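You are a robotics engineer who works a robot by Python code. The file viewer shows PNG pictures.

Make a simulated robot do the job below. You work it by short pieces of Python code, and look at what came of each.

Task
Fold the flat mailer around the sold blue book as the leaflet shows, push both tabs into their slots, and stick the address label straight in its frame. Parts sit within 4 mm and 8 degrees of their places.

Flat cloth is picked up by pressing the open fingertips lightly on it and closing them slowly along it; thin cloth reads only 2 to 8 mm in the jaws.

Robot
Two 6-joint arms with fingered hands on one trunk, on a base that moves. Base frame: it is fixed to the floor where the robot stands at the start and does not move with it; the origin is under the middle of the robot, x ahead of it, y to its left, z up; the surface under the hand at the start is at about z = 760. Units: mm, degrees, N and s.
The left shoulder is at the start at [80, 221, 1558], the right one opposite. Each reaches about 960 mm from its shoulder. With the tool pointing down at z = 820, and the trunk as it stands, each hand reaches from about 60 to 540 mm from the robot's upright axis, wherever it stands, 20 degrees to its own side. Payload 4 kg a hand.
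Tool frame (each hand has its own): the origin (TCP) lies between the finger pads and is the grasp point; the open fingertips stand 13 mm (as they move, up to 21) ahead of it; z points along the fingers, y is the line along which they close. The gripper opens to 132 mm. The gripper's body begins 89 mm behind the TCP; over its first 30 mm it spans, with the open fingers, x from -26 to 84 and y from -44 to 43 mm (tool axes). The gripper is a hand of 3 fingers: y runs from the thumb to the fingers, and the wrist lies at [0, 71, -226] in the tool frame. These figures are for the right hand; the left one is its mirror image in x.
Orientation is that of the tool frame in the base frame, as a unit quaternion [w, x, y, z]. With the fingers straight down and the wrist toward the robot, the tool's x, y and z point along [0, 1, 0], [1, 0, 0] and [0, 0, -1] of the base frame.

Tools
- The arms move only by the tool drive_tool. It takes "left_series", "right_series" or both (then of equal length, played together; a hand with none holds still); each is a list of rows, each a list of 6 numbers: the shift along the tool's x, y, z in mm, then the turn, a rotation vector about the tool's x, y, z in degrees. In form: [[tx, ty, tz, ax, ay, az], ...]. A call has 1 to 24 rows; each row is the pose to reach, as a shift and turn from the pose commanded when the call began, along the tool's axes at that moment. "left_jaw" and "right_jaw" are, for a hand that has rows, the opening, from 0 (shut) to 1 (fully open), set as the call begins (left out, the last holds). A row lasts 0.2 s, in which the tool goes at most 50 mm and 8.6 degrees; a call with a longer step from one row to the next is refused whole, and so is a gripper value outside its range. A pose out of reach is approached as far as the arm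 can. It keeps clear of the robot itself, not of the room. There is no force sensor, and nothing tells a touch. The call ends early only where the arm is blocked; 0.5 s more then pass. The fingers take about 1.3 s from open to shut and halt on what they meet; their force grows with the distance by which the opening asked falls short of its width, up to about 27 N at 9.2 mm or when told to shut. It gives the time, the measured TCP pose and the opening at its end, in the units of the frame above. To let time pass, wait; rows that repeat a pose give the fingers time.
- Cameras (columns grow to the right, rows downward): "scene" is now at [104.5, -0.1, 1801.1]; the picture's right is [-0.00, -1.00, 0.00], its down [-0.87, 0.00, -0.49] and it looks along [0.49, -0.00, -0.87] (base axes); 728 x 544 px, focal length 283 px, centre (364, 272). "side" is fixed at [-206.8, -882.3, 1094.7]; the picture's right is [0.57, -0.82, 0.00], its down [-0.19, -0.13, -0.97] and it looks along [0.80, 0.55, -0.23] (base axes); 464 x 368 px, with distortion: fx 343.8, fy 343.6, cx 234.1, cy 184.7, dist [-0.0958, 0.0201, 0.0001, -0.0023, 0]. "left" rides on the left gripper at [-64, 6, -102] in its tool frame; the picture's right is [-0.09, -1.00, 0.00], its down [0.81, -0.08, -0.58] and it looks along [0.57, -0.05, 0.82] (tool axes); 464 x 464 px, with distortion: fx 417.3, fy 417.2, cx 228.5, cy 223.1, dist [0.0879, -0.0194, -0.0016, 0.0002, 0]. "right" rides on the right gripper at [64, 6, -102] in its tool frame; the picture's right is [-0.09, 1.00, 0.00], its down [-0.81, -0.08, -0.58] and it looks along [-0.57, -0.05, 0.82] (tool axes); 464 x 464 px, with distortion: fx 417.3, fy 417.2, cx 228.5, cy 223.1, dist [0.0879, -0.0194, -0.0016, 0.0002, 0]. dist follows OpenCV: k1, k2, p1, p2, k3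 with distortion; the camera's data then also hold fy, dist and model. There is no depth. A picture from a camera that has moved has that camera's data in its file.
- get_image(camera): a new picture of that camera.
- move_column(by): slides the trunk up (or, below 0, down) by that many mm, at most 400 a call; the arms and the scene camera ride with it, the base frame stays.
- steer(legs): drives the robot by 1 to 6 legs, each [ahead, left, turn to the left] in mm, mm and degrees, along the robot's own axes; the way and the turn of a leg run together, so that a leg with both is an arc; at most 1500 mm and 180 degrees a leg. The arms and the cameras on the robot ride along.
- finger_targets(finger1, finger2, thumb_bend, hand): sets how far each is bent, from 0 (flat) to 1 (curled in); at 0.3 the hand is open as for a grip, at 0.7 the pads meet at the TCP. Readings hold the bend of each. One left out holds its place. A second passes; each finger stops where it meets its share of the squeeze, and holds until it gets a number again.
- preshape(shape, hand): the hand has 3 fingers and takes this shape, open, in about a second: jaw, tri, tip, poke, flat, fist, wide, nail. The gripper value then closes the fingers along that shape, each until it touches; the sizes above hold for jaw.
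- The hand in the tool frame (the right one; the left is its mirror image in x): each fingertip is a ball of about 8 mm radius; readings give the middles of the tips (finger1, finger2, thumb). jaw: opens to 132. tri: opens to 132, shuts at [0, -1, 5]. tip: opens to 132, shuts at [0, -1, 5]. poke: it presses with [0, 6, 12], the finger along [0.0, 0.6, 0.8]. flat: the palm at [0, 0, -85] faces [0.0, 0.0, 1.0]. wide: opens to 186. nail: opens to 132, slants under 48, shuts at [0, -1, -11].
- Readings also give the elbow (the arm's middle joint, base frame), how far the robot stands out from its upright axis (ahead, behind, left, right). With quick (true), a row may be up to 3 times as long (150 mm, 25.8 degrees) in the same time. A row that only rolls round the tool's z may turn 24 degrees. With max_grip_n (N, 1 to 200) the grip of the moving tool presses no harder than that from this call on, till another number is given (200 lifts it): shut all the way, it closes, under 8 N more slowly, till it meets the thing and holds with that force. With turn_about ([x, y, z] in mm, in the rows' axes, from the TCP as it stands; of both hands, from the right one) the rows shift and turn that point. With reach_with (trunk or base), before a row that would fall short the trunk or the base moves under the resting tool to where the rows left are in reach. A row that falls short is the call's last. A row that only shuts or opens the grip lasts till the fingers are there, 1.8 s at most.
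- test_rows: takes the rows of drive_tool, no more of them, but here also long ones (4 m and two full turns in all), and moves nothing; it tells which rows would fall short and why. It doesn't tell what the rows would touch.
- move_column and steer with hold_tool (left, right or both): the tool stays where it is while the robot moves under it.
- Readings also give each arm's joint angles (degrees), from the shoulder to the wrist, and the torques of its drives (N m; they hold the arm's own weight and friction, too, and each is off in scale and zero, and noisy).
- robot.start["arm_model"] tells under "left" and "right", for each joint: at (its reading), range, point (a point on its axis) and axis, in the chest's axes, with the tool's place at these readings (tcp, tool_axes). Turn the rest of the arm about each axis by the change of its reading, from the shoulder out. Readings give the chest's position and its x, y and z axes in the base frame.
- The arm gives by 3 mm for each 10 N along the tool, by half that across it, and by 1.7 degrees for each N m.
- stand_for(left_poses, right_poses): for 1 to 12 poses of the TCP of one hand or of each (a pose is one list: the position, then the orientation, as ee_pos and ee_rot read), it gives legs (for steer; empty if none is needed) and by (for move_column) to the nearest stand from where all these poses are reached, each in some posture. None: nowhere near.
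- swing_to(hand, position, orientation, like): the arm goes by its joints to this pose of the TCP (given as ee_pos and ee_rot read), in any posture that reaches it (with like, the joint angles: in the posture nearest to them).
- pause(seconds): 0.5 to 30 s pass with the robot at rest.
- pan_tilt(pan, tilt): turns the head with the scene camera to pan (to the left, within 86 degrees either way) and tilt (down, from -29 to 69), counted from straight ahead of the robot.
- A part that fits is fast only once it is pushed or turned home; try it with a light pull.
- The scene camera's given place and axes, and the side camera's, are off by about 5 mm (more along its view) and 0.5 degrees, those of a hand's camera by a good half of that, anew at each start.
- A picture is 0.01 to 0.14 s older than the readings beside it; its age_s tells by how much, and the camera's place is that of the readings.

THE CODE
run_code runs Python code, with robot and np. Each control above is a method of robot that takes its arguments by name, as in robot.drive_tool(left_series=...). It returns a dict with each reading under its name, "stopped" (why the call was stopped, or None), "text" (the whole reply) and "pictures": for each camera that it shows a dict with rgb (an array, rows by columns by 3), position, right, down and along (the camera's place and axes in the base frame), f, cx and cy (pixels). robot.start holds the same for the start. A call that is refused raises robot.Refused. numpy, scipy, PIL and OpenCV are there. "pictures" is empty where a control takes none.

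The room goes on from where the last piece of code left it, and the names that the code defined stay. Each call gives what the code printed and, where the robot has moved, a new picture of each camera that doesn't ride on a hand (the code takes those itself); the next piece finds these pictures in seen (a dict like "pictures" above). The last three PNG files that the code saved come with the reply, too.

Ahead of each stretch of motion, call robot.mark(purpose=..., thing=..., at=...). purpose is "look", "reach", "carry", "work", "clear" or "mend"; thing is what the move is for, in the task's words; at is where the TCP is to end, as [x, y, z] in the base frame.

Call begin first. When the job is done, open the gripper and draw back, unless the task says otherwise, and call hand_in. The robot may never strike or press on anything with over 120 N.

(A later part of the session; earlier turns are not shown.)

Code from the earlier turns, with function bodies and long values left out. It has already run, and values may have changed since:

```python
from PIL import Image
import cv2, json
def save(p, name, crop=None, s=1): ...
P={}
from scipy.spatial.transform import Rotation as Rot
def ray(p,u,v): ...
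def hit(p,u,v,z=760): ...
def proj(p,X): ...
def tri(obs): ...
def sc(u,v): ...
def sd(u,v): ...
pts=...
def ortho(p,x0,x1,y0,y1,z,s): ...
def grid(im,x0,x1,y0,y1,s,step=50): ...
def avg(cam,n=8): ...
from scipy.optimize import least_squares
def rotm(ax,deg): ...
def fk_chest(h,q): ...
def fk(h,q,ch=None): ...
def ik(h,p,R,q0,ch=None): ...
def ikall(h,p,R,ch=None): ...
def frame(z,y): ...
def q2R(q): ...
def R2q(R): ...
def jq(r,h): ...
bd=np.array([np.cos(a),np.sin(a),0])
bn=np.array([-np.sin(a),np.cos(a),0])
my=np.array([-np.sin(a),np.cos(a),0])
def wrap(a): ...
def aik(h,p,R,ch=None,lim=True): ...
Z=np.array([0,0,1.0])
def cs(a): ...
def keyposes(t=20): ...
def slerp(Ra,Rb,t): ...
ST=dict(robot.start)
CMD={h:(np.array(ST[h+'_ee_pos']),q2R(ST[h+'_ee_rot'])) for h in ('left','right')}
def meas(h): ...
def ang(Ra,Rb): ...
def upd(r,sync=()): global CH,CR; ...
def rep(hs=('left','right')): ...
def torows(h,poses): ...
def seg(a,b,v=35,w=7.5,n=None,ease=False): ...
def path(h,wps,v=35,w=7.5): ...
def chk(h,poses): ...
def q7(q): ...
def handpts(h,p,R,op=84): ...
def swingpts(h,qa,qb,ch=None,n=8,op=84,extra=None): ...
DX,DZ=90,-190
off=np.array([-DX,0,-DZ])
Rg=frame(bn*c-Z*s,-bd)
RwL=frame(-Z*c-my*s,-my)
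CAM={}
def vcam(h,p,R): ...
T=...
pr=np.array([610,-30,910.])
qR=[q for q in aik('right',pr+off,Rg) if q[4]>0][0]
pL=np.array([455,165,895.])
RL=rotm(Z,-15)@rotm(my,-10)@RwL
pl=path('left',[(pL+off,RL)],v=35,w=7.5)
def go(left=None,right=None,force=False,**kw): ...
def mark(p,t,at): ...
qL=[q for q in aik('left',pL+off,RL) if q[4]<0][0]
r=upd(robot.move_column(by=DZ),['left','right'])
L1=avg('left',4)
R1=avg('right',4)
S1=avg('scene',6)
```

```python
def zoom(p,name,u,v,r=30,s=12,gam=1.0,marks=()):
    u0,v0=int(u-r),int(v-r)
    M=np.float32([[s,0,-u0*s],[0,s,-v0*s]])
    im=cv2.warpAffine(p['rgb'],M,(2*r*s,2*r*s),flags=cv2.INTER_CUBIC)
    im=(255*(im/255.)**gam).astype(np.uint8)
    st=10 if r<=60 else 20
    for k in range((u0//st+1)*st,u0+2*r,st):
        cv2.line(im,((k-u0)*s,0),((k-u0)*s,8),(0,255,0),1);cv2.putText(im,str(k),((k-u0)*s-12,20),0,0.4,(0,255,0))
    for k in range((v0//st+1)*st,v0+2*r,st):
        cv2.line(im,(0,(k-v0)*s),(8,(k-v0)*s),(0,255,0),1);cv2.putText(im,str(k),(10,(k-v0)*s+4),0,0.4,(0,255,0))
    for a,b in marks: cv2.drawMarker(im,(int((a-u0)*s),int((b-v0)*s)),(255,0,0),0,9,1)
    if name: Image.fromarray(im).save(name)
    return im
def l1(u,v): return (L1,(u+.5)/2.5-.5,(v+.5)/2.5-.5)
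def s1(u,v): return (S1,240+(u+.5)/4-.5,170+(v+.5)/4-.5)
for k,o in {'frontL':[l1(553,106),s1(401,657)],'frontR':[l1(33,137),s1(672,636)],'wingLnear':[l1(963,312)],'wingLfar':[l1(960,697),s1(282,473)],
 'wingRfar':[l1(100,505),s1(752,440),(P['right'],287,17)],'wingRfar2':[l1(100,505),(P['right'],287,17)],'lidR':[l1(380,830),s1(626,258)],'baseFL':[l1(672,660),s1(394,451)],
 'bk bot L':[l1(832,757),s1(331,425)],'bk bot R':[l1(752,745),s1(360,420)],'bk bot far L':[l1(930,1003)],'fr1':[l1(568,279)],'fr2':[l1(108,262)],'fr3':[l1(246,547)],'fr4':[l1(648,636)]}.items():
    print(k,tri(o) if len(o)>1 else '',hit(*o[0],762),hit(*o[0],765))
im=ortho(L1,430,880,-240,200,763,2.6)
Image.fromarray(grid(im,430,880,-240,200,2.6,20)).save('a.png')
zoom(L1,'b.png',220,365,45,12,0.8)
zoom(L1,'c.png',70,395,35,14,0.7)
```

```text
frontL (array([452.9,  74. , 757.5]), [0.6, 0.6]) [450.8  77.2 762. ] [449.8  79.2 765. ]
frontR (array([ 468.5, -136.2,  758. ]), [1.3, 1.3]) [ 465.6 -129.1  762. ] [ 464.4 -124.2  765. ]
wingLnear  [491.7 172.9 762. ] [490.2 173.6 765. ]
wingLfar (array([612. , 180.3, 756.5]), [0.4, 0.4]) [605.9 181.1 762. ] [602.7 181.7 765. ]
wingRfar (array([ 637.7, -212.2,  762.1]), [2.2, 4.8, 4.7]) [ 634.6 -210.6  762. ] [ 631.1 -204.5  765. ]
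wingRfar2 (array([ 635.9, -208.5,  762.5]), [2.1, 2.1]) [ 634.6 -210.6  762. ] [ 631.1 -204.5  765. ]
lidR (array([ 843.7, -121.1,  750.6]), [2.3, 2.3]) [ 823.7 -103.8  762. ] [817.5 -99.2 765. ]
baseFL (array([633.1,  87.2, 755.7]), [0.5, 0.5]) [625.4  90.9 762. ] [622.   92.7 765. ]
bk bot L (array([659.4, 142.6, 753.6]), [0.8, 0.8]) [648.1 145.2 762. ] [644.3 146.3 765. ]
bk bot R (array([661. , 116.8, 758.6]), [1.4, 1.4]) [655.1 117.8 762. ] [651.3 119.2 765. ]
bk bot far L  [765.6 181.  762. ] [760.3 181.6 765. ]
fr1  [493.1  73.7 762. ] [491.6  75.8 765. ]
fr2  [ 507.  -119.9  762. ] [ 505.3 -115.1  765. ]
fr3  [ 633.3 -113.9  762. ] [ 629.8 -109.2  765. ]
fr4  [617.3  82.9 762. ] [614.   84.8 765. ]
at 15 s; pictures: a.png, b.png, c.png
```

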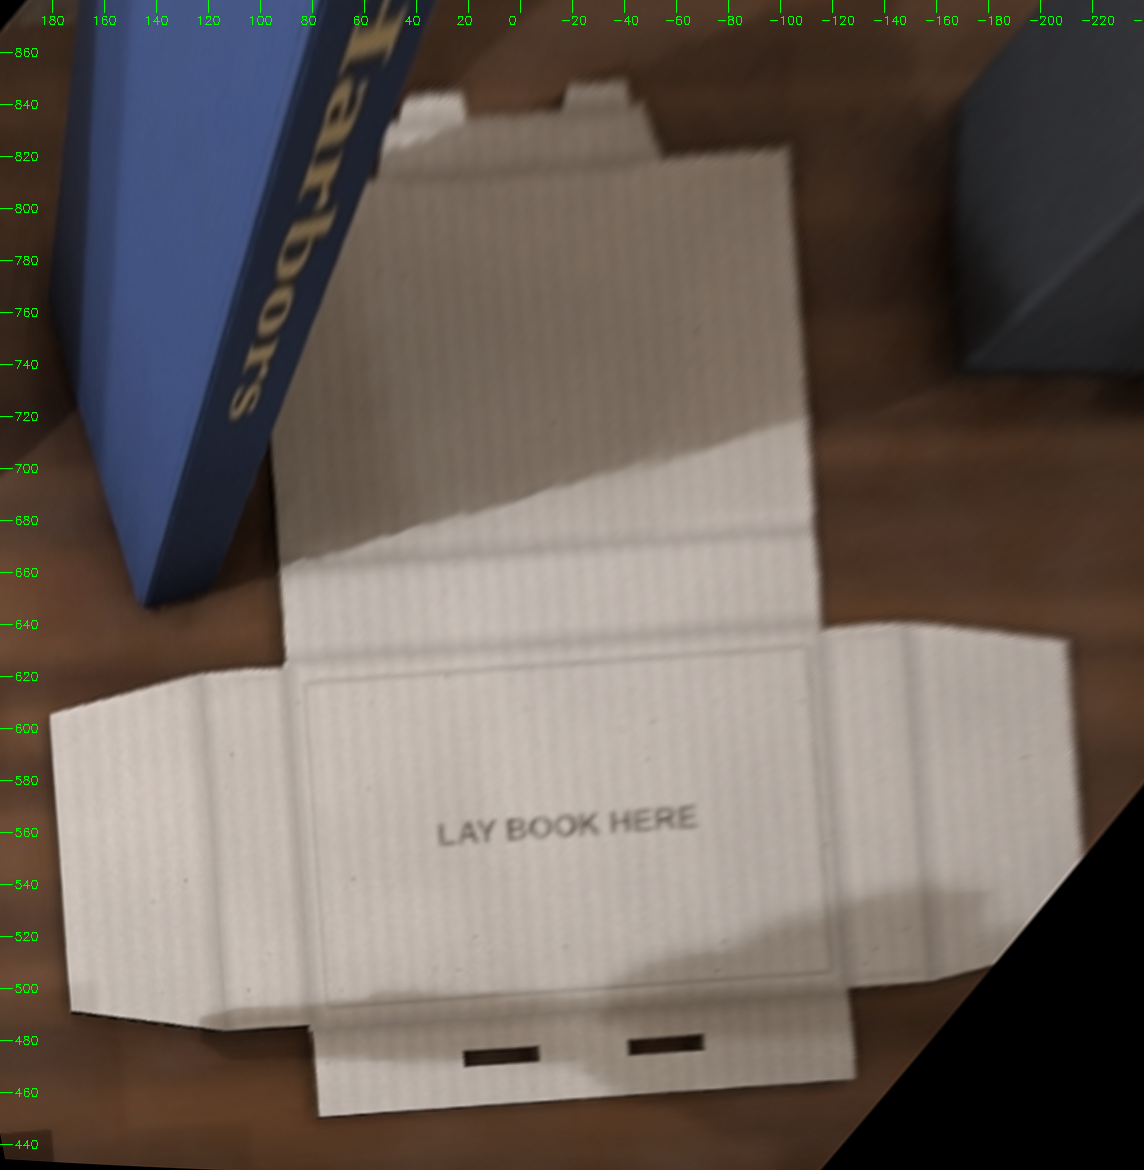

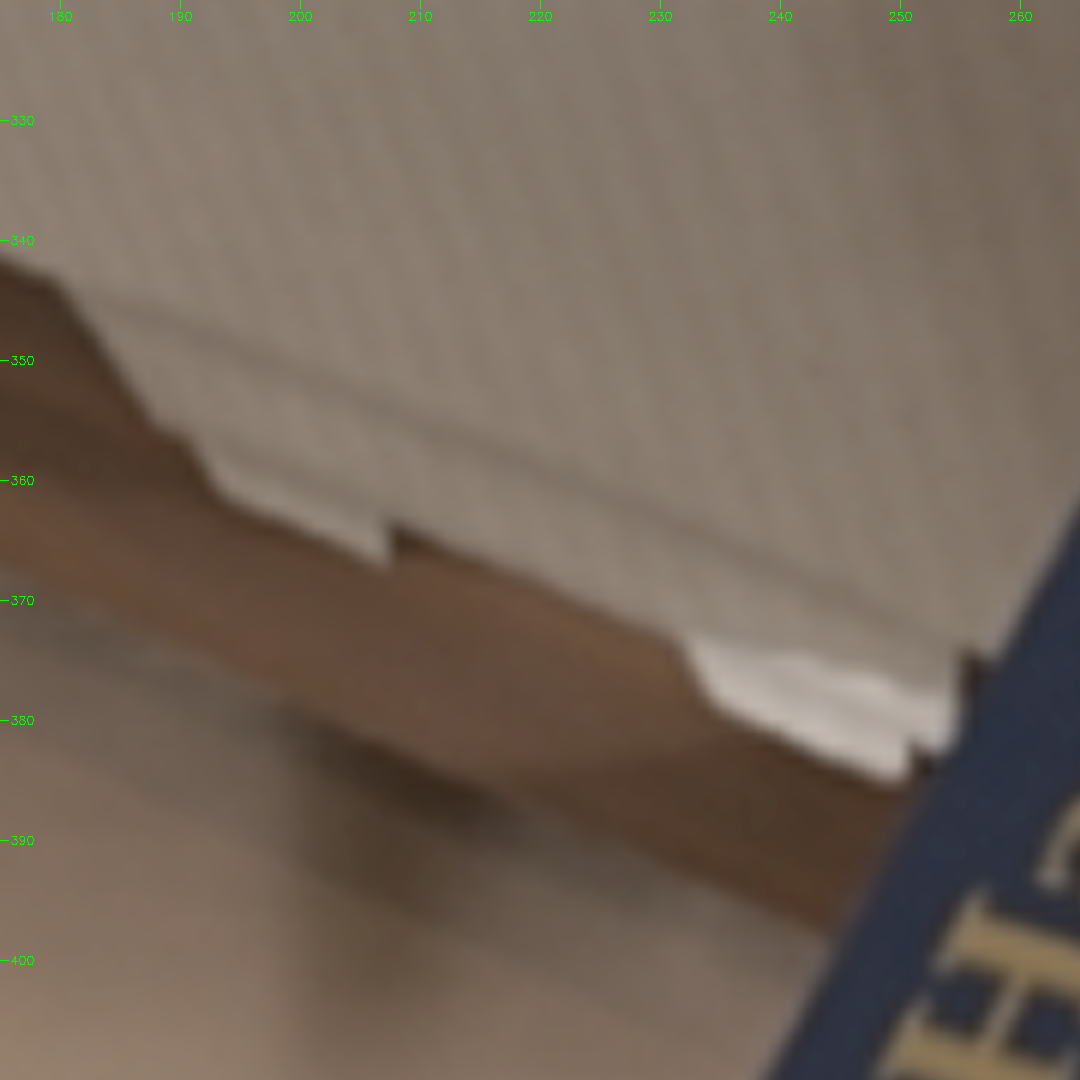

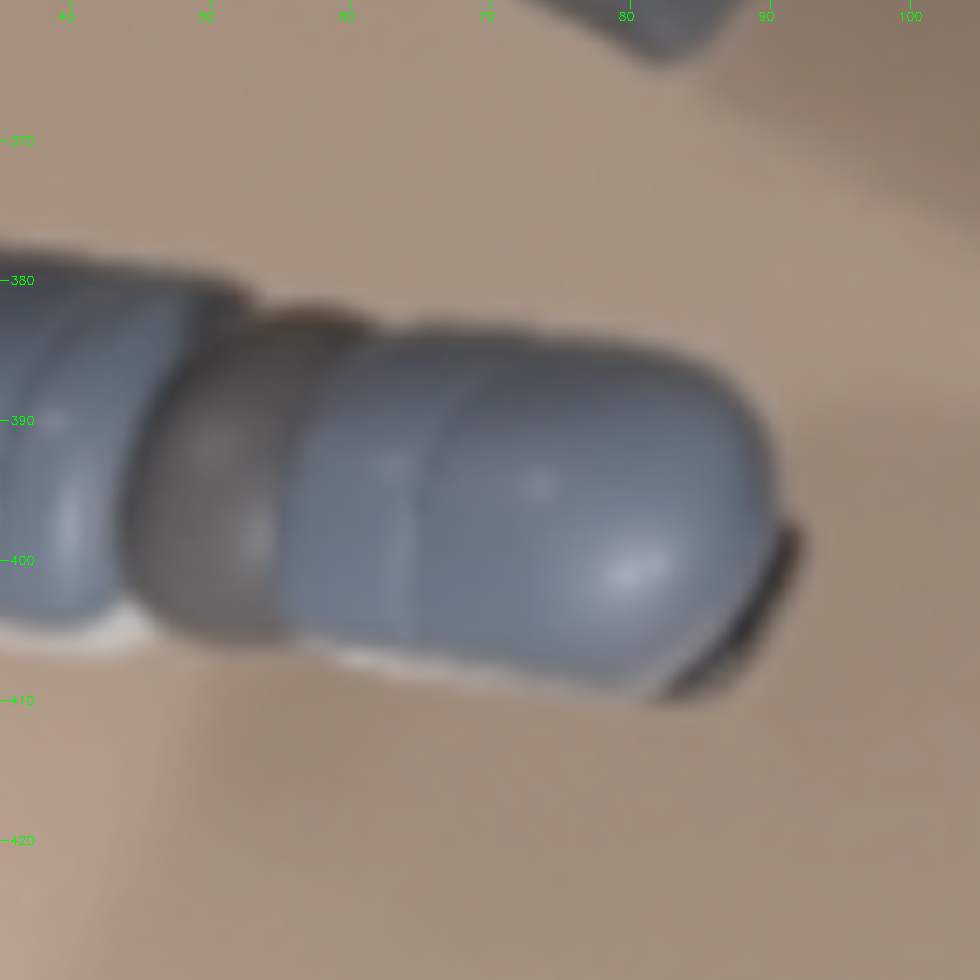

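```python
def boxpts(c,ax,half):
    return np.array([c+sa*half[0]*ax[0]+sb*half[1]*ax[1]+sc_*half[2]*ax[2] for sa in(-1,1) for sb in (-1,1) for sc_ in (-1,1)])
EDG=[(0,1),(2,3),(4,5),(6,7),(0,2),(1,3),(4,6),(5,7),(0,4),(1,5),(2,6),(3,7)]
def overlay(p,segs,s=2,gam=0.8,crop=None,col=(0,255,0)):
    im=cv2.warpAffine(p['rgb'],np.float32([[s,0,0],[0,s,0]]),(int(p['rgb'].shape[1]*s),int(p['rgb'].shape[0]*s)),flags=cv2.INTER_CUBIC)
    im=(255*(im/255.)**gam).astype(np.uint8)
    for a,b in segs:
        X=np.linspace(a,b,12);d=(X-p['position'])@p['along'];r=np.linalg.norm(X-p['position'],axis=1);X=X[d>0.6*r]
        if len(X)>1: cv2.polylines(im,[(proj(p,X)*s*8).astype(np.int32)],False,col,1,cv2.LINE_AA,3)
    if crop: im=im[int(crop[1]*s):int(crop[3]*s),int(crop[0]*s):int(crop[2]*s)]
    return im
def wr(n,im): Image.fromarray(im).save(n)
BC=np.array([713.4,148.8,857]);B=boxpts(BC,[bd,bn,Z],[62,14,97]);bs=[(B[i],B[j]) for i,j in EDG]
c,s=cs(12);Rg=frame(bn*c-Z*s,-bd)
pg=BC-bn*1.5-Rg[:,2]*5
ppre=pg-Rg[:,2]*50
pl=path('right',[(ppre,Rg)],v=32)
assert chk('right',pl);print(aik('right',pg,Rg))
mark('reach','blue book',pg)
upd(robot.preshape(shape='wide',hand='right'))
go(right=pl);rep(['right'])
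L2=avg('left',4);R2=avg('right',4);S2=avg('scene',4)
wr('a.png',overlay(L2,bs));wr('b.png',overlay(R2,bs,gam=0.6));wr('c.png',overlay(S2,bs,6,crop=(270,180,430,320)))
```

```text
right 6 rows; end q [ -6.8  30.7  42.4 -91.6  57.9 -22.2] bad [(5, 'reach')]
Traceback (most recent call last):
  File "code14", line 19, in <module>
    assert chk('right',pl);print(aik('right',pg,Rg))
           ~~~^^^^^^^^^^^^
AssertionError
at 15 s; pictures: none, as the robot has not moved
```

```python
for t in (14,16,18,20,22):
    c,s=cs(t);Rg=frame(bn*c-Z*s,-bd)
    pg=BC+Z*3-bn*1.5-Rg[:,2]*5
    print(t,pg,[q for q in aik('right',pg,Rg) if q[4]>0],[q for q in aik('right',pg-Rg[:,2]*50,Rg) if q[4]>0])
```

```text
14 [715.3 142.7 861.2] [array([-13.8,  39.9,  23.4, -82.4,  51.7, -34.7])] [array([ -8.8,  38.6,  28.3, -87.4,  55.9, -29.8])]
16 [715.2 142.8 861.4] [array([-14. ,  37.4,  29.6, -87. ,  50.4, -30.1])] [array([ -9.1,  36.4,  34.1, -91.5,  54.9, -25.7])]
18 [715.2 142.8 861.5] [array([-14.2,  35.8,  34.1, -91.1,  49.4, -26.6])] [array([ -9.4,  34.8,  38.6, -95.2,  54.2, -22.4])]
20 [715.2 142.9 861.7] [array([-14.5,  34.5,  37.8, -94.9,  48.6, -23.5])] [array([ -9.7,  33.6,  42.4, -98.8,  53.6, -19.4])]
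22 [715.2 142.9 861.9] [array([-14.8,  33.5,  40.9, -98.7,  48. , -20.6])] [array([ -10.1,   32.7,   45.7, -102.3,   53.2,  -16.7])]
at 15 s; pictures: none, as the robot has not moved
```

```python
c,s=cs(18);Rg=frame(bn*c-Z*s,-bd)
pg=BC+Z*3-bn*1.5-Rg[:,2]*5
ppre=pg-Rg[:,2]*45
pl=path('right',[(ppre,Rg)],v=32)
assert chk('right',pl)
mark('reach','blue book',pg)
upd(robot.preshape(shape='wide',hand='right'))
go(right=pl);rep(['right'])
L2=avg('left',4);R2=avg('right',4);S2=avg('scene',4)
wr('a.png',overlay(L2,bs));wr('b.png',overlay(R2,bs,gam=0.6));wr('c.png',overlay(S2,bs,6,crop=(270,180,430,320)))
```

```text
right 6 rows; end q [ -9.9  34.9  38.3 -94.9  53.7 -22.7] bad []
right t 18.1 p [728.5 102.1 874.5] err [ 0.8  0.2 -1. ] ang 0.2 w 183.7 q [-10.   35.3  37.1 -94.2  53.4 -23.7] 
   tau [-0.2 19.7  6.9  0.8  0.2  0.3] bend [0.03, 0.03, 0.21] tips [[11.8, 100.6, -12.1], [-11.6, 101.0, -11.5], [0.1, -102.5, -13.8]]
at 18 s; pictures: scene, side, a.png, b.png, c.png
```

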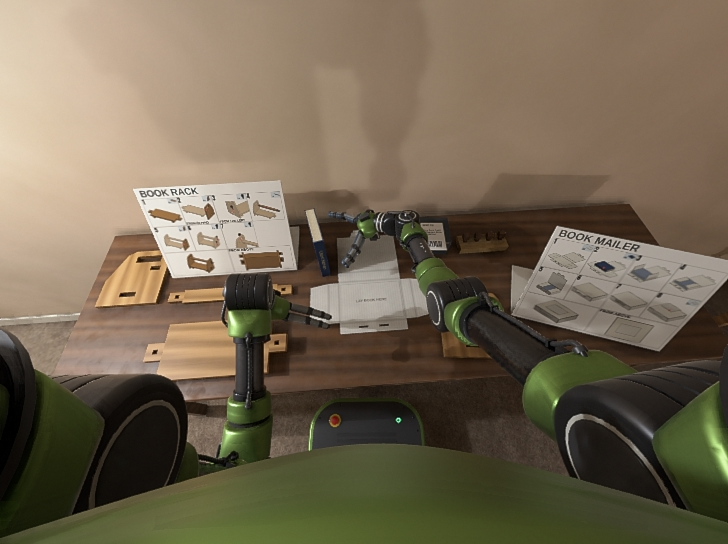

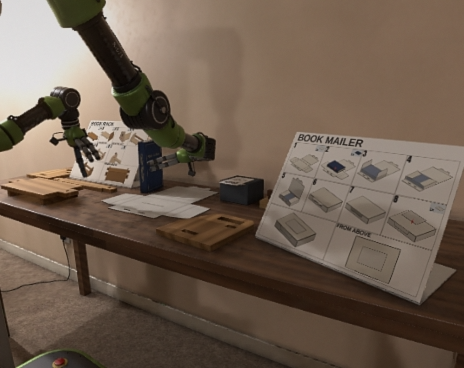

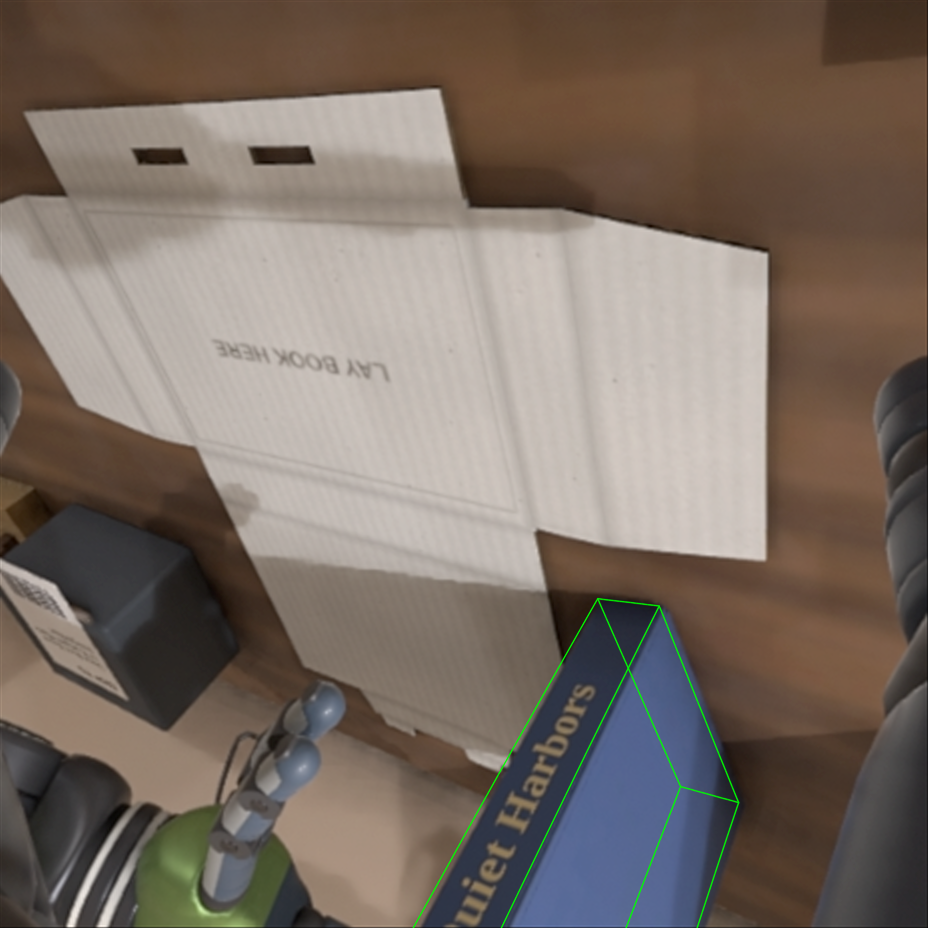

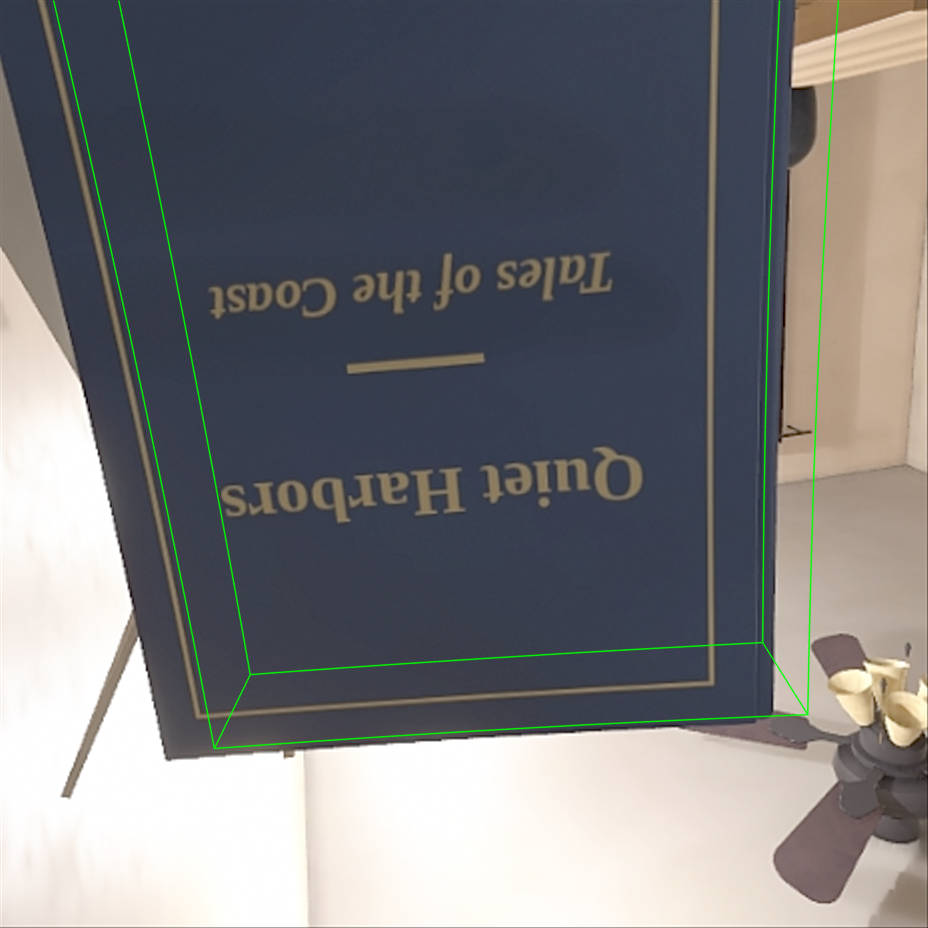

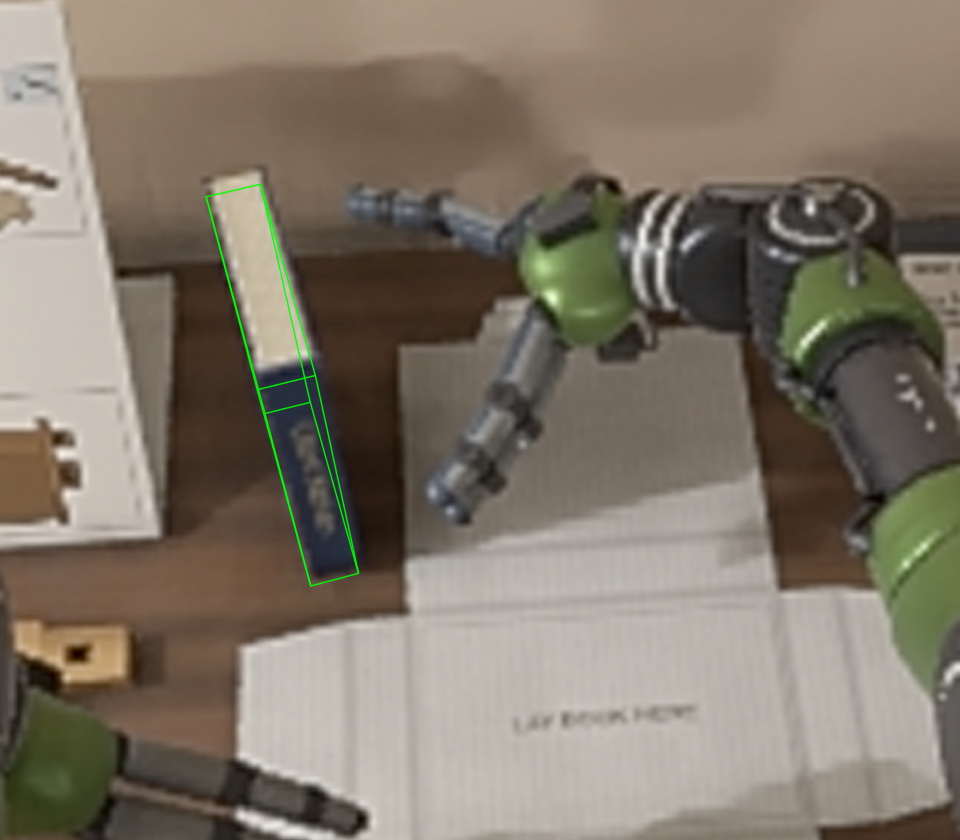

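```python
from scipy.ndimage import map_coordinates, gaussian_filter
PR={} # name:(prior,sigma)
for c,(st,sr) in dict(left=(2,0.25),right=(2,0.25),scene=(5,0.5),side=(6,0.5)).items():
    for k in 'xyz': PR[c+'t'+k]=(0,st*(1.5 if k=='z' else 1));PR[c+'r'+k]=(0,sr)
PR.update(zt=(760,8),th=(2,0.5),mx=(562,20),my=(-19,20),ma=(4,5),W=(103,5),D=(69,5),Hf=(35,5),Wo=(196,10),Do=(57,5),Lb=(254,15),
          bx=(716,20),by=(149,20),ba=(17,5),bD=(62,5),bT=(14,3),bH=(194,10),fW=(97,3),fD=(62,3),fx=(0,2))
V={k:v[0] for k,v in PR.items()}
def cor(p,cam,V_=None):
    v=V if V_ is None else V_
    Rc=np.stack([p['right'],p['down'],p['along']],1);U,_,Vt=np.linalg.svd(Rc);Rc=U@Vt
    q=dict(p);q['position']=p['position']+Rc@np.array([v[cam+'t'+k] for k in 'xyz'])
    Rn=Rc@Rot.from_rotvec(np.radians([v[cam+'r'+k] for k in 'xyz'])).as_matrix()
    q['right'],q['down'],q['along']=Rn.T;return q
def nrm(p,uv):
    uv=np.atleast_2d(np.array(uv,float))
    K=np.array([[p['f'],0,p['cx']],[0,p.get('fy',p['f']),p['cy']],[0,0,1]])
    xy=cv2.undistortPoints(uv[:,None,:],K,np.array(p.get('dist',np.zeros(5))))[:,0]
    return np.c_[xy,np.ones(len(xy))]
def Mp(v,a,b,z=0):
    c,s=cs(v['ma']);return np.array([v['mx']+a*c-b*s,v['my']+a*s+b*c,v['zt']+v['th']+z])
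def Bp(v,a,b,z):
    c,s=cs(v['ba']);a*=v['bD'];b*=v['bT'];return np.array([v['bx']+a*c-b*s,v['by']+a*s+b*c,v['zt']+z*v['bH']])
OB=[]
def addpt(p,cam,uv,fn,sig=0.7,tag=''): OB.append(dict(p=p,cam=cam,n=nrm(p,uv),fn=fn,sig=sig,kind='pt',tag=tag))
def addln(p,cam,uv,fn,sig=0.5,tag=''): OB.append(dict(p=p,cam=cam,n=nrm(p,uv),fn=fn,sig=sig*np.sqrt(max(1,len(np.atleast_2d(uv))/2)),kind='ln',tag=tag))
def resid(v,obs):
    out=[];cache={}
    for o in obs:
        key=id(o['p'])
        if key not in cache: cache[key]=cor(o['p'],o['cam'],v)
        q=cache[key];Rc=np.stack([q['right'],q['down'],q['along']]);X=o['fn'](v)
        if o['kind']=='pt':
            c=Rc@(X-q['position']);out.append((c[:2]/c[2]-o['n'][0,:2])*q['f'])
        else:
            n=np.cross(Rc@(X[0]-q['position']),Rc@(X[1]-q['position']));out.append(o['n']@n/np.hypot(n[0],n[1])*q['f'])
    return out
def solve(obs=None,keys=None,show=True):
    obs=OB if obs is None else obs;keys=list(PR) if keys is None else keys
    def f(x):
        v=dict(V);v.update(zip(keys,x))
        return np.concatenate([r/o['sig'] for r,o in zip(resid(v,obs),obs)]+[[(v[k]-PR[k][0])/PR[k][1] for k in keys]])
    s=least_squares(f,[V[k] for k in keys],loss='soft_l1',f_scale=2,max_nfev=30);V.update(zip(keys,s.x))
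    sd_=np.sqrt(np.diag(np.linalg.inv(s.jac.T@s.jac)))
    if show:
        print(' '.join('%s=%.2f(%.1f)'%(k,V[k],e) for k,e in zip(keys,sd_)))
        print('big:',[(o['tag'],o['cam'],np.round(np.abs(r).max(),1)) for r,o in zip(resid(V,obs),obs) if np.sqrt(np.mean(r**2))>1.3])
def edge(p,cam,A,B,rng=4,n=10,pol=0,lim=(.12,.88),ch=None):
    q=cor(p,cam);X=np.array([A+(B-A)*t for t in np.linspace(*lim,n)]);uv=proj(q,X);uv2=proj(q,X+(B-A)*1e-3)
    g=p['rgb'].astype(float);g=g.mean(2) if ch is None else g@np.array(ch,float);out=[]
    for a,b in zip(uv,uv2):
        t=(b-a)/np.linalg.norm(b-a);m=np.array([-t[1],t[0]]);ss=np.arange(-rng-1,rng+1.01,.25)
        if a.min()<3 or a[0]>g.shape[1]-4 or a[1]>g.shape[0]-4: continue
        pr_=np.mean([map_coordinates(g,(a[None]+ss[:,None]*m+t*k)[:,::-1].T,order=3,prefilter=False,mode='nearest') for k in (-2,-1,0,1,2)],0)
        if pol=='dark': d=np.gradient(np.gradient(gaussian_filter(pr_,2)))
        else:
            d=np.gradient(pr_);d=np.abs(d) if pol==0 else d*pol
        i=np.argmax(d[4:-4])+4;den=d[i-1]-2*d[i]+d[i+1];fr=0.5*(d[i-1]-d[i+1])/den if den<0 else 0
        out.append(a+(ss[i]+.25*np.clip(fr,-1,1))*m)
    return np.array(out)
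MP={'frontL':lambda v:Mp(v,-v['D']-v['Hf'],v['W']),'frontR':lambda v:Mp(v,-v['D']-v['Hf'],-v['W']),'wLn':lambda v:Mp(v,-v['Do'],v['Wo']),'wLf':lambda v:Mp(v,v['Do'],v['Wo']),
'wRn':lambda v:Mp(v,-v['Do'],-v['Wo']),'wRf':lambda v:Mp(v,v['Do'],-v['Wo']),'lidL':lambda v:Mp(v,v['Lb'],v['W']),'lidR':lambda v:Mp(v,v['Lb'],-v['W']),
'f1':lambda v:Mp(v,v['fx']-v['fD'],v['fW']),'f2':lambda v:Mp(v,v['fx']-v['fD'],-v['fW']),'f3':lambda v:Mp(v,v['fx']+v['fD'],-v['fW']),'f4':lambda v:Mp(v,v['fx']+v['fD'],v['fW'])}
def ap(o,cam,k,sig=1): addpt(o[0],cam,o[1:],MP[k] if isinstance(k,str) else k,sig,k if isinstance(k,str) else 'bk')
for k,uv in dict(frontL=(553,106),frontR=(33,137),wLn=(963,312),wLf=(960,697),wRf=(100,505),lidR=(380,830),f1=(568,279),f2=(108,262),f3=(246,547),f4=(648,636)).items(): ap(l1(*uv),'left',k,0.6)
for k,uv in dict(frontL=(401,657),frontR=(672,636),wLf=(282,473),wRf=(752,440),wRn=(778,570),lidR=(626,258),lidL=(387,273)).items(): ap(s1(*uv),'scene',k,0.6)
for k,n in dict(frontL='frontL',frontR='frontR',wLn='wingL near',wLf='wingL far',wRn='wingR near',wRf='wingR far',lidR='lidR',lidL='lidL').items():
    ap(sc(*pts[n][0]),'scene',k,0.6);ap(sd(*pts[n][1]),'side',k,1.0)
ap((P['right'],102,49.5),'right','wRn',0.6);ap((P['right'],287,17),'right','wRf',0.6)
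bk=lambda a,b,z:(lambda v:Bp(v,a,b,z))
ap((R2,167/2,758/2),'right',bk(1,-1,1),0.7);ap((R2,773/2,718/2),'right',bk(-1,-1,1),1.5)
addln(R2,'right',[(0,28.5),(40,190)],lambda v:(Bp(v,1,-1,0),Bp(v,1,-1,1)),0.8,'faredge');addln(R2,'right',[(397.5,0),(391,200)],lambda v:(Bp(v,-1,-1,0),Bp(v,-1,-1,1)),1.5,'spine')
ap((R1,86,242),'right',bk(-1,-1,1),2);ap((R1,97.5,229),'right',bk(-1,1,1),2)
ap(l1(832,757),'left',bk(-1,1,0),1.5);ap(l1(752,745),'left',bk(-1,-1,0),1.5);ap(l1(930,1003),'left',bk(1,1,0),1)
ap((S2,270+207/6,180+177/6),'scene',bk(1,1,1),.7);ap((S2,270+264/6,180+166/6),'scene',bk(1,-1,1),.7);ap(s1(331,425),'scene',bk(-1,1,0),.8);ap(s1(360,420),'scene',bk(-1,-1,0),.8)
ap(sd(425,117),'side',bk(1,-1,1),1);ap(sd(328,135),'side',bk(-1,-1,1),1);ap(sd(340,436),'side',bk(-1,-1,0),1)
def tipw(h,i):
    p,R=meas(h);return p+R@np.array(ST[h+'_fingertips'][i])
const=lambda X:(lambda v,X=np.array(X):X)
addpt(L2,'left',(323/2,707/2),const(tipw('right',0)),1.2,'rf1');addpt(L2,'left',(296/2,760/2),const(tipw('right',1)),1.2,'rf2')
addpt(L1,'left',(78.5,397.3),const(np.array([606.5,-30.9,910.5])+q2R([-0.34,0.659,-0.487,-0.462])@[-0.3,-74.6,3.8]),1.5,'rth')
addpt(R1,'right',(293,64),const(tipw('left',2)),1.5,'lth')
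solve()
B=np.array([Bp(V,a,b,z) for a in(-1,1) for b in(-1,1) for z in (0,1)]);bs=[(B[i],B[j]) for i,j in EDG]
wr('a.png',overlay(cor(L2,'left'),bs+[(tipw('right',0),tipw('right',1))]));wr('b.png',overlay(cor(R2,'right'),bs,gam=0.6))
```

```text
lefttx=0.13(0.9) leftrx=-0.09(0.1) leftty=3.67(1.0) leftry=0.18(0.1) lefttz=-2.03(1.4) leftrz=0.09(0.1) righttx=1.26(1.1) rightrx=-0.22(0.2) rightty=1.58(1.3) rightry=0.10(0.2) righttz=0.85(1.2) rightrz=0.01(0.1) scenetx=-2.41(3.3) scenerx=-0.02(0.2) scenety=-0.59(3.3) scenery=-0.16(0.2) scenetz=4.67(3.8) scenerz=0.19(0.2) sidetx=-0.41(4.8) siderx=-0.11(0.2) sidety=-0.58(4.7) sidery=0.27(0.2) sidetz=-3.91(7.0) siderz=-0.07(0.3) zt=761.22(0.8) th=2.02(0.5) mx=566.83(0.6) my=-17.48(0.7) ma=4.14(0.2) W=104.14(0.5) D=70.01(3.6) Hf=36.01(3.6) Wo=197.33(0.7) Do=58.01(0.3) Lb=255.77(1.4) bx=719.97(0.8) by=151.54(1.0) ba=16.47(0.4) bD=64.28(0.4) bT=13.95(0.6) bH=197.02(1.5) fW=97.73(0.5) fD=62.95(0.4) fx=-0.76(0.4)
big: [('lidR', 'scene', np.float64(3.3)), ('bk', 'right', np.float64(2.8))]
at 18 s; pictures: a.png, b.png
```

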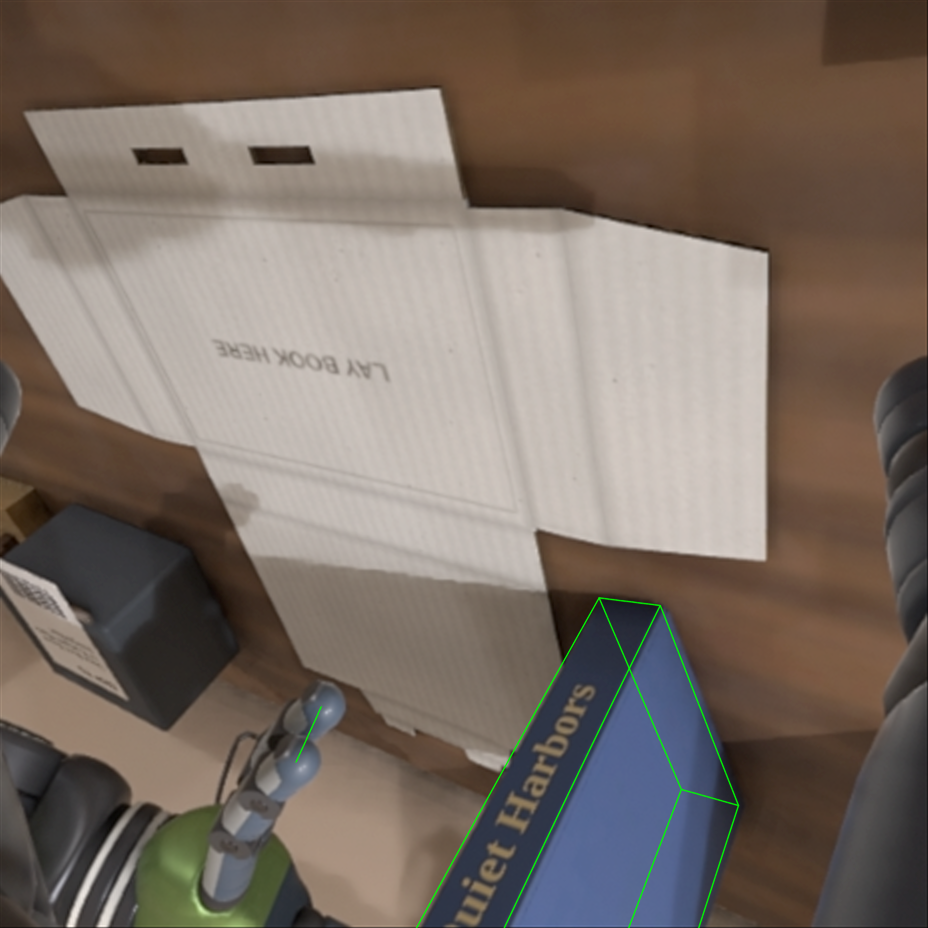

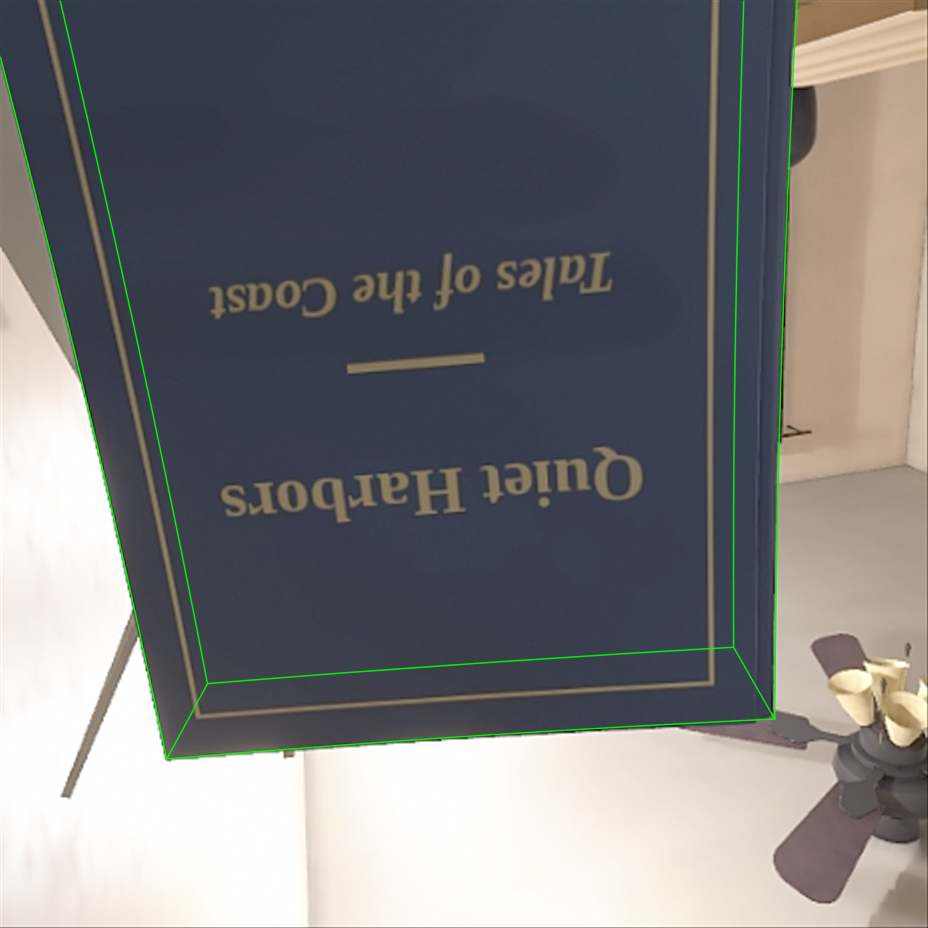

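```python
c,s=cs(V['ba']);bd=np.array([c,s,0]);bn=np.array([-s,c,0])
c,s=cs(V['ma']);mx=np.array([c,s,0]);my=np.array([-s,c,0])
BC=Bp(V,0,0,.5)
c,s=cs(18);Rg=frame(bn*c-Z*s,-bd)
pg=BC+Z*2-bn*1.5-Rg[:,2]*5-bd*0.5
pl=path('right',[(pg,Rg)],v=18)
assert chk('right',pl)
mark('reach','blue book',pg)
go(right=pl);rep(['right'])
go(right=[CMD['right']],right_jaw=0.0);rep(['right'])
L3=avg('left',3);R3=avg('right',3);G3=meas('right')
wr('a.png',overlay(cor(L3,'left'),bs));wr('b.png',overlay(cor(R3,'right'),bs,gam=0.6))
```

```text
right 3 rows; end q [-14.4  37.1  32.  -90.2  48.7 -27.6] bad []
right t 19.3 p [723.7 146.5 861.9] err [ 2.4  1.1 -1.4] ang 0.2 w 183.7 q [-14.5  38.7  28.7 -88.5  48.7 -30. ] 
   tau [-0.4 20.8  6.6  0.8  0.1  0.2] bend [0.03, 0.03, 0.21] tips [[11.8, 100.6, -12.1], [-11.6, 101.0, -11.5], [0.1, -102.5, -13.8]]
right t 22.9 p [723.9 146.7 862.3] err [ 2.6  1.3 -1. ] ang 0.4 w 124.3 q [-14.5  38.4  29.3 -88.8  48.7 -29.4] 
   tau [-0.2 20.4  7.5  0.9  0.6  0.4] bend [0.3, 0.3, 0.34] tips [[11.7, 73.2, 4.8], [-11.9, 74.4, 4.3], [0.7, -68.0, 3.9]]
at 23 s; pictures: scene, side, a.png, b.png
```

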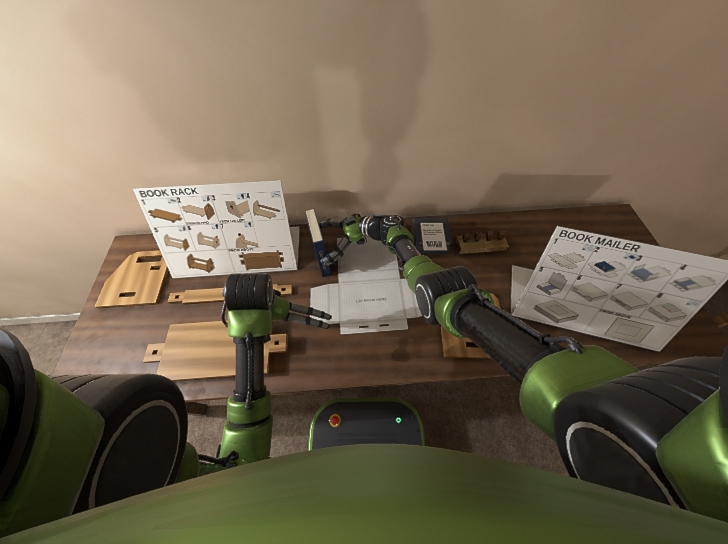

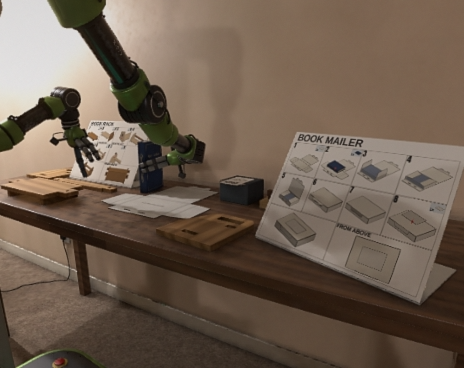

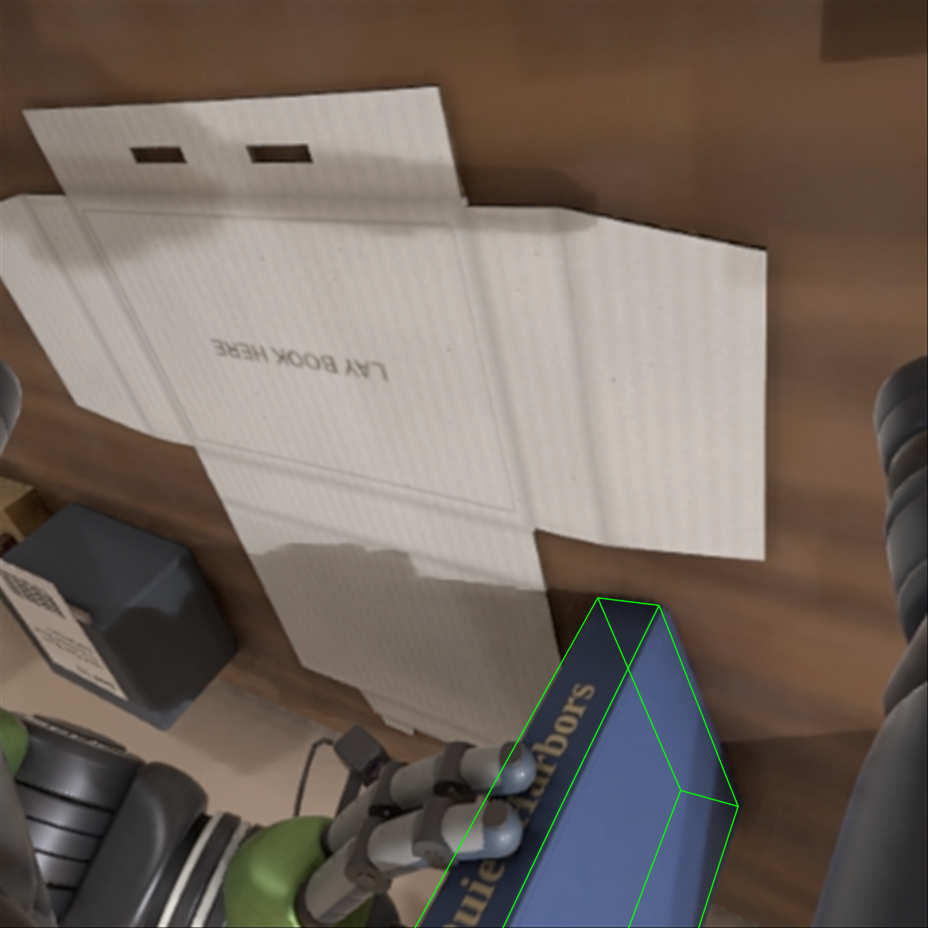

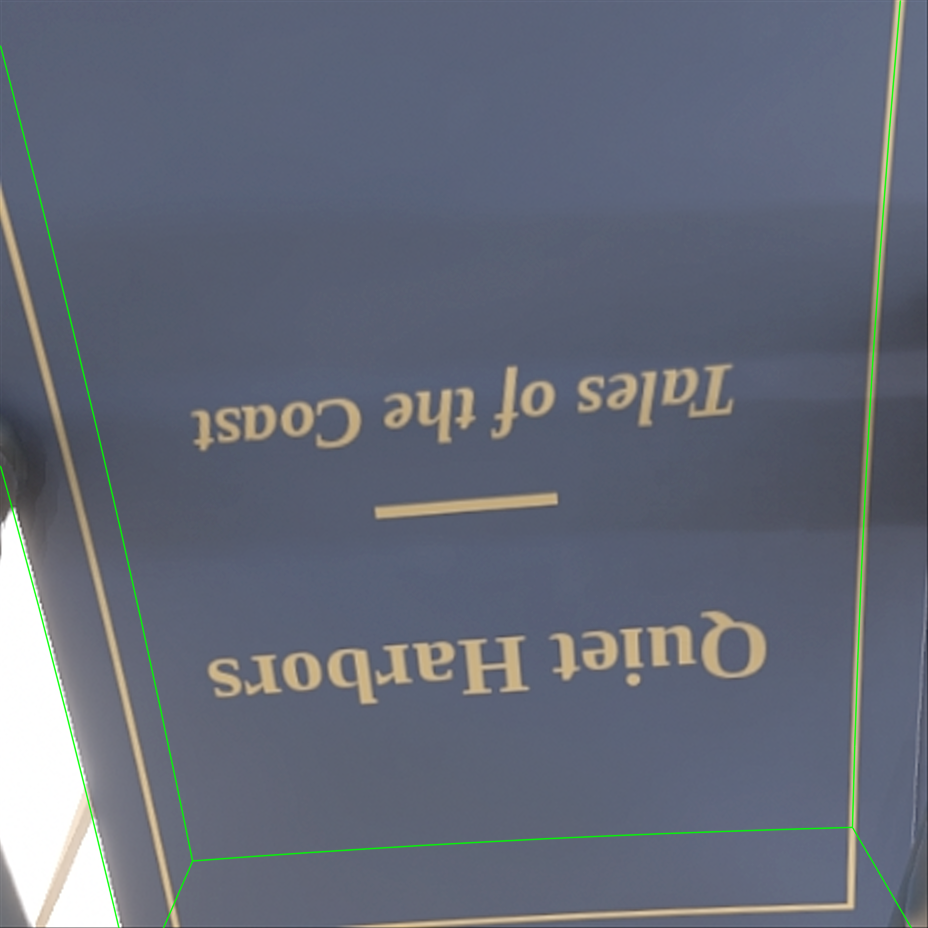

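```python
pG,RG=G3
Rb=np.stack([bd,bn,Z],1)
BT=(RG.T@(BC-pG),RG.T@Rb)   # book in tool
Bt=(B-pG)@RG
def placepose(dz,d=(0,0),yaw=0):
    Rp=rotm(Z,yaw)@np.stack([mx,-Z,my],1);R=Rp@BT[1].T
    c=Mp(V,-0.3+d[0],d[1],V['bT']+dz);return c-R@BT[0],R
pp,Rp=placepose(45);print(pp,aik('right',pp,Rp),aik('right',*placepose(0)))
for mid,t in (([640,80,930],0),([620,60,930],0),([620,60,930],15),([600,40,930],15)):
    Rm=rotm(bd,-t)@RG
    qa=[q for q in aik('right',mid,Rm) if q[4]>0][0];qb=[q for q in aik('right',pp,Rp) if q[4]<0][0]
    print(mid,t,qa);swingpts('right',qa,qb,extra=np.vstack([Bt,[[0,-84,5],[0,84,5],[84,6,-102]]]),n=6)
```

```text
[568.7 -14.8 828. ] [array([-39.7,   6.2,  97.7, 144.7,  78.6,  28.6]), array([ -39.7,    6.2,   97.7,  -35.3,  -78.6, -151.4])] [array([-39.7,   5.7,  90.8, 143.5,  72.6,  33. ]), array([ -39.7,    5.7,   90.8,  -36.5,  -72.6, -147. ])]
[640, 80, 930] 0 [  -9.    13.5   81.1 -109.2   58.6    2.9]
  0.00 [640.   79.8 929.9] min [558.1 -39.8 828.8] max [ 719.3  116.3 1025.9]
  0.17 [701.2 109.7 961.7] min [599.2 -14.6 841. ] max [ 800.5  136.2 1075.1]
  0.33 [755.2 104.4 982.6] min [646.  -24.2 860.9] max [ 867.2  159.2 1096.1]
  0.50 [780.6  71.7 969.1] min [686.3 -49.5 849.9] max [ 880.9  159.8 1078.7]
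  0.67 [758.1  33.  919.4] min [681.6 -69.4 810.9] max [ 835.9  138.4 1016. ]
  0.83 [681.7   4.4 860.2] min [ 608.6 -102.7  785.2] max [759.  110.3 948.2]
  1.00 [569.  -15.5 827.6] min [ 485.3 -121.1  807.9] max [653.   84.7 950.4]
[620, 60, 930] 0 [  -6.8    9.8   85.9 -109.3   61.     3.4]
  0.00 [620.   59.9 929.9] min [538.1 -59.8 828.8] max [ 699.3   96.3 1025.9]
  0.17 [685.5  92.2 963.3] min [582.9 -32.  842.5] max [ 785.3  118.3 1076.8]
  0.33 [743.9  89.8 986.3] min [634.1 -38.7 864.8] max [ 856.4  144.1 1099.7]
  0.50 [773.8  60.1 973.7] min [679.1 -61.1 854.5] max [ 874.6  148.1 1083.4]
  0.67 [755.3  25.  923. ] min [678.3 -77.3 813.8] max [ 833.3  130.5 1020.2]
  0.83 [681.2   0.5 861.6] min [ 608.4 -106.7  785.8] max [758.2 106.6 948.8]
  1.00 [569.  -15.5 827.6] min [ 485.3 -121.1  807.9] max [653.   84.7 950.4]
[620, 60, 930] 15 [ -10.     9.9   94.8 -127.7   63.7   10.3]
  0.00 [620.   59.8 929.9] min [538.2 -67.9 827.2] max [ 699.5  119.4 1024.7]
  0.17 [675.9 104.4 979.2] min [567.7 -23.8 856.9] max [ 781.9  149.6 1092.2]
  0.33 [ 731.6  107.8 1021.7] min [618.1 -23.4 903.5] max [ 848.6  159.7 1131.2]
  0.50 [ 768.1   73.8 1019.8] min [670.2 -49.2 905.2] max [ 873.   159.8 1125.2]
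  0.67 [759.1  30.4 961.7] min [679.7 -71.7 853.1] max [ 839.9  135.3 1058.8]
  0.83 [687.8   1.  880.2] min [ 617.6 -106.4  802.2] max [762.8 107.2 964.3]
  1.00 [569.  -15.5 827.6] min [ 485.3 -121.1  807.9] max [653.   84.7 950.4]
[600, 40, 930] 15 [  -7.8    6.4   99.2 -126.9   66.     9.7]
  0.00 [600.   39.9 929.9] min [518.2 -87.8 827.2] max [ 679.5   99.5 1024.7]
  0.17 [661.1  86.3 979.6] min [552.6 -41.9 857.3] max [ 767.5  131.7 1092.6]
  0.33 [ 721.    92.5 1023.4] min [607.3 -38.8 905.5] max [ 838.2  144.3 1132.6]
  0.50 [ 761.3   61.7 1022.4] min [663.3 -61.3 908.1] max [ 866.4  147.7 1127.6]
  0.67 [755.8  22.1 963.9] min [676.2 -80.  855.1] max [ 836.8  127.1 1061.3]
  0.83 [687.   -2.9 881.1] min [ 617.  -110.3  802.6] max [761.8 103.3 964.6]
  1.00 [569.  -15.5 827.6] min [ 485.3 -121.1  807.9] max [653.   84.7 950.4]
at 23 s; pictures: none, as the robot has not moved
```

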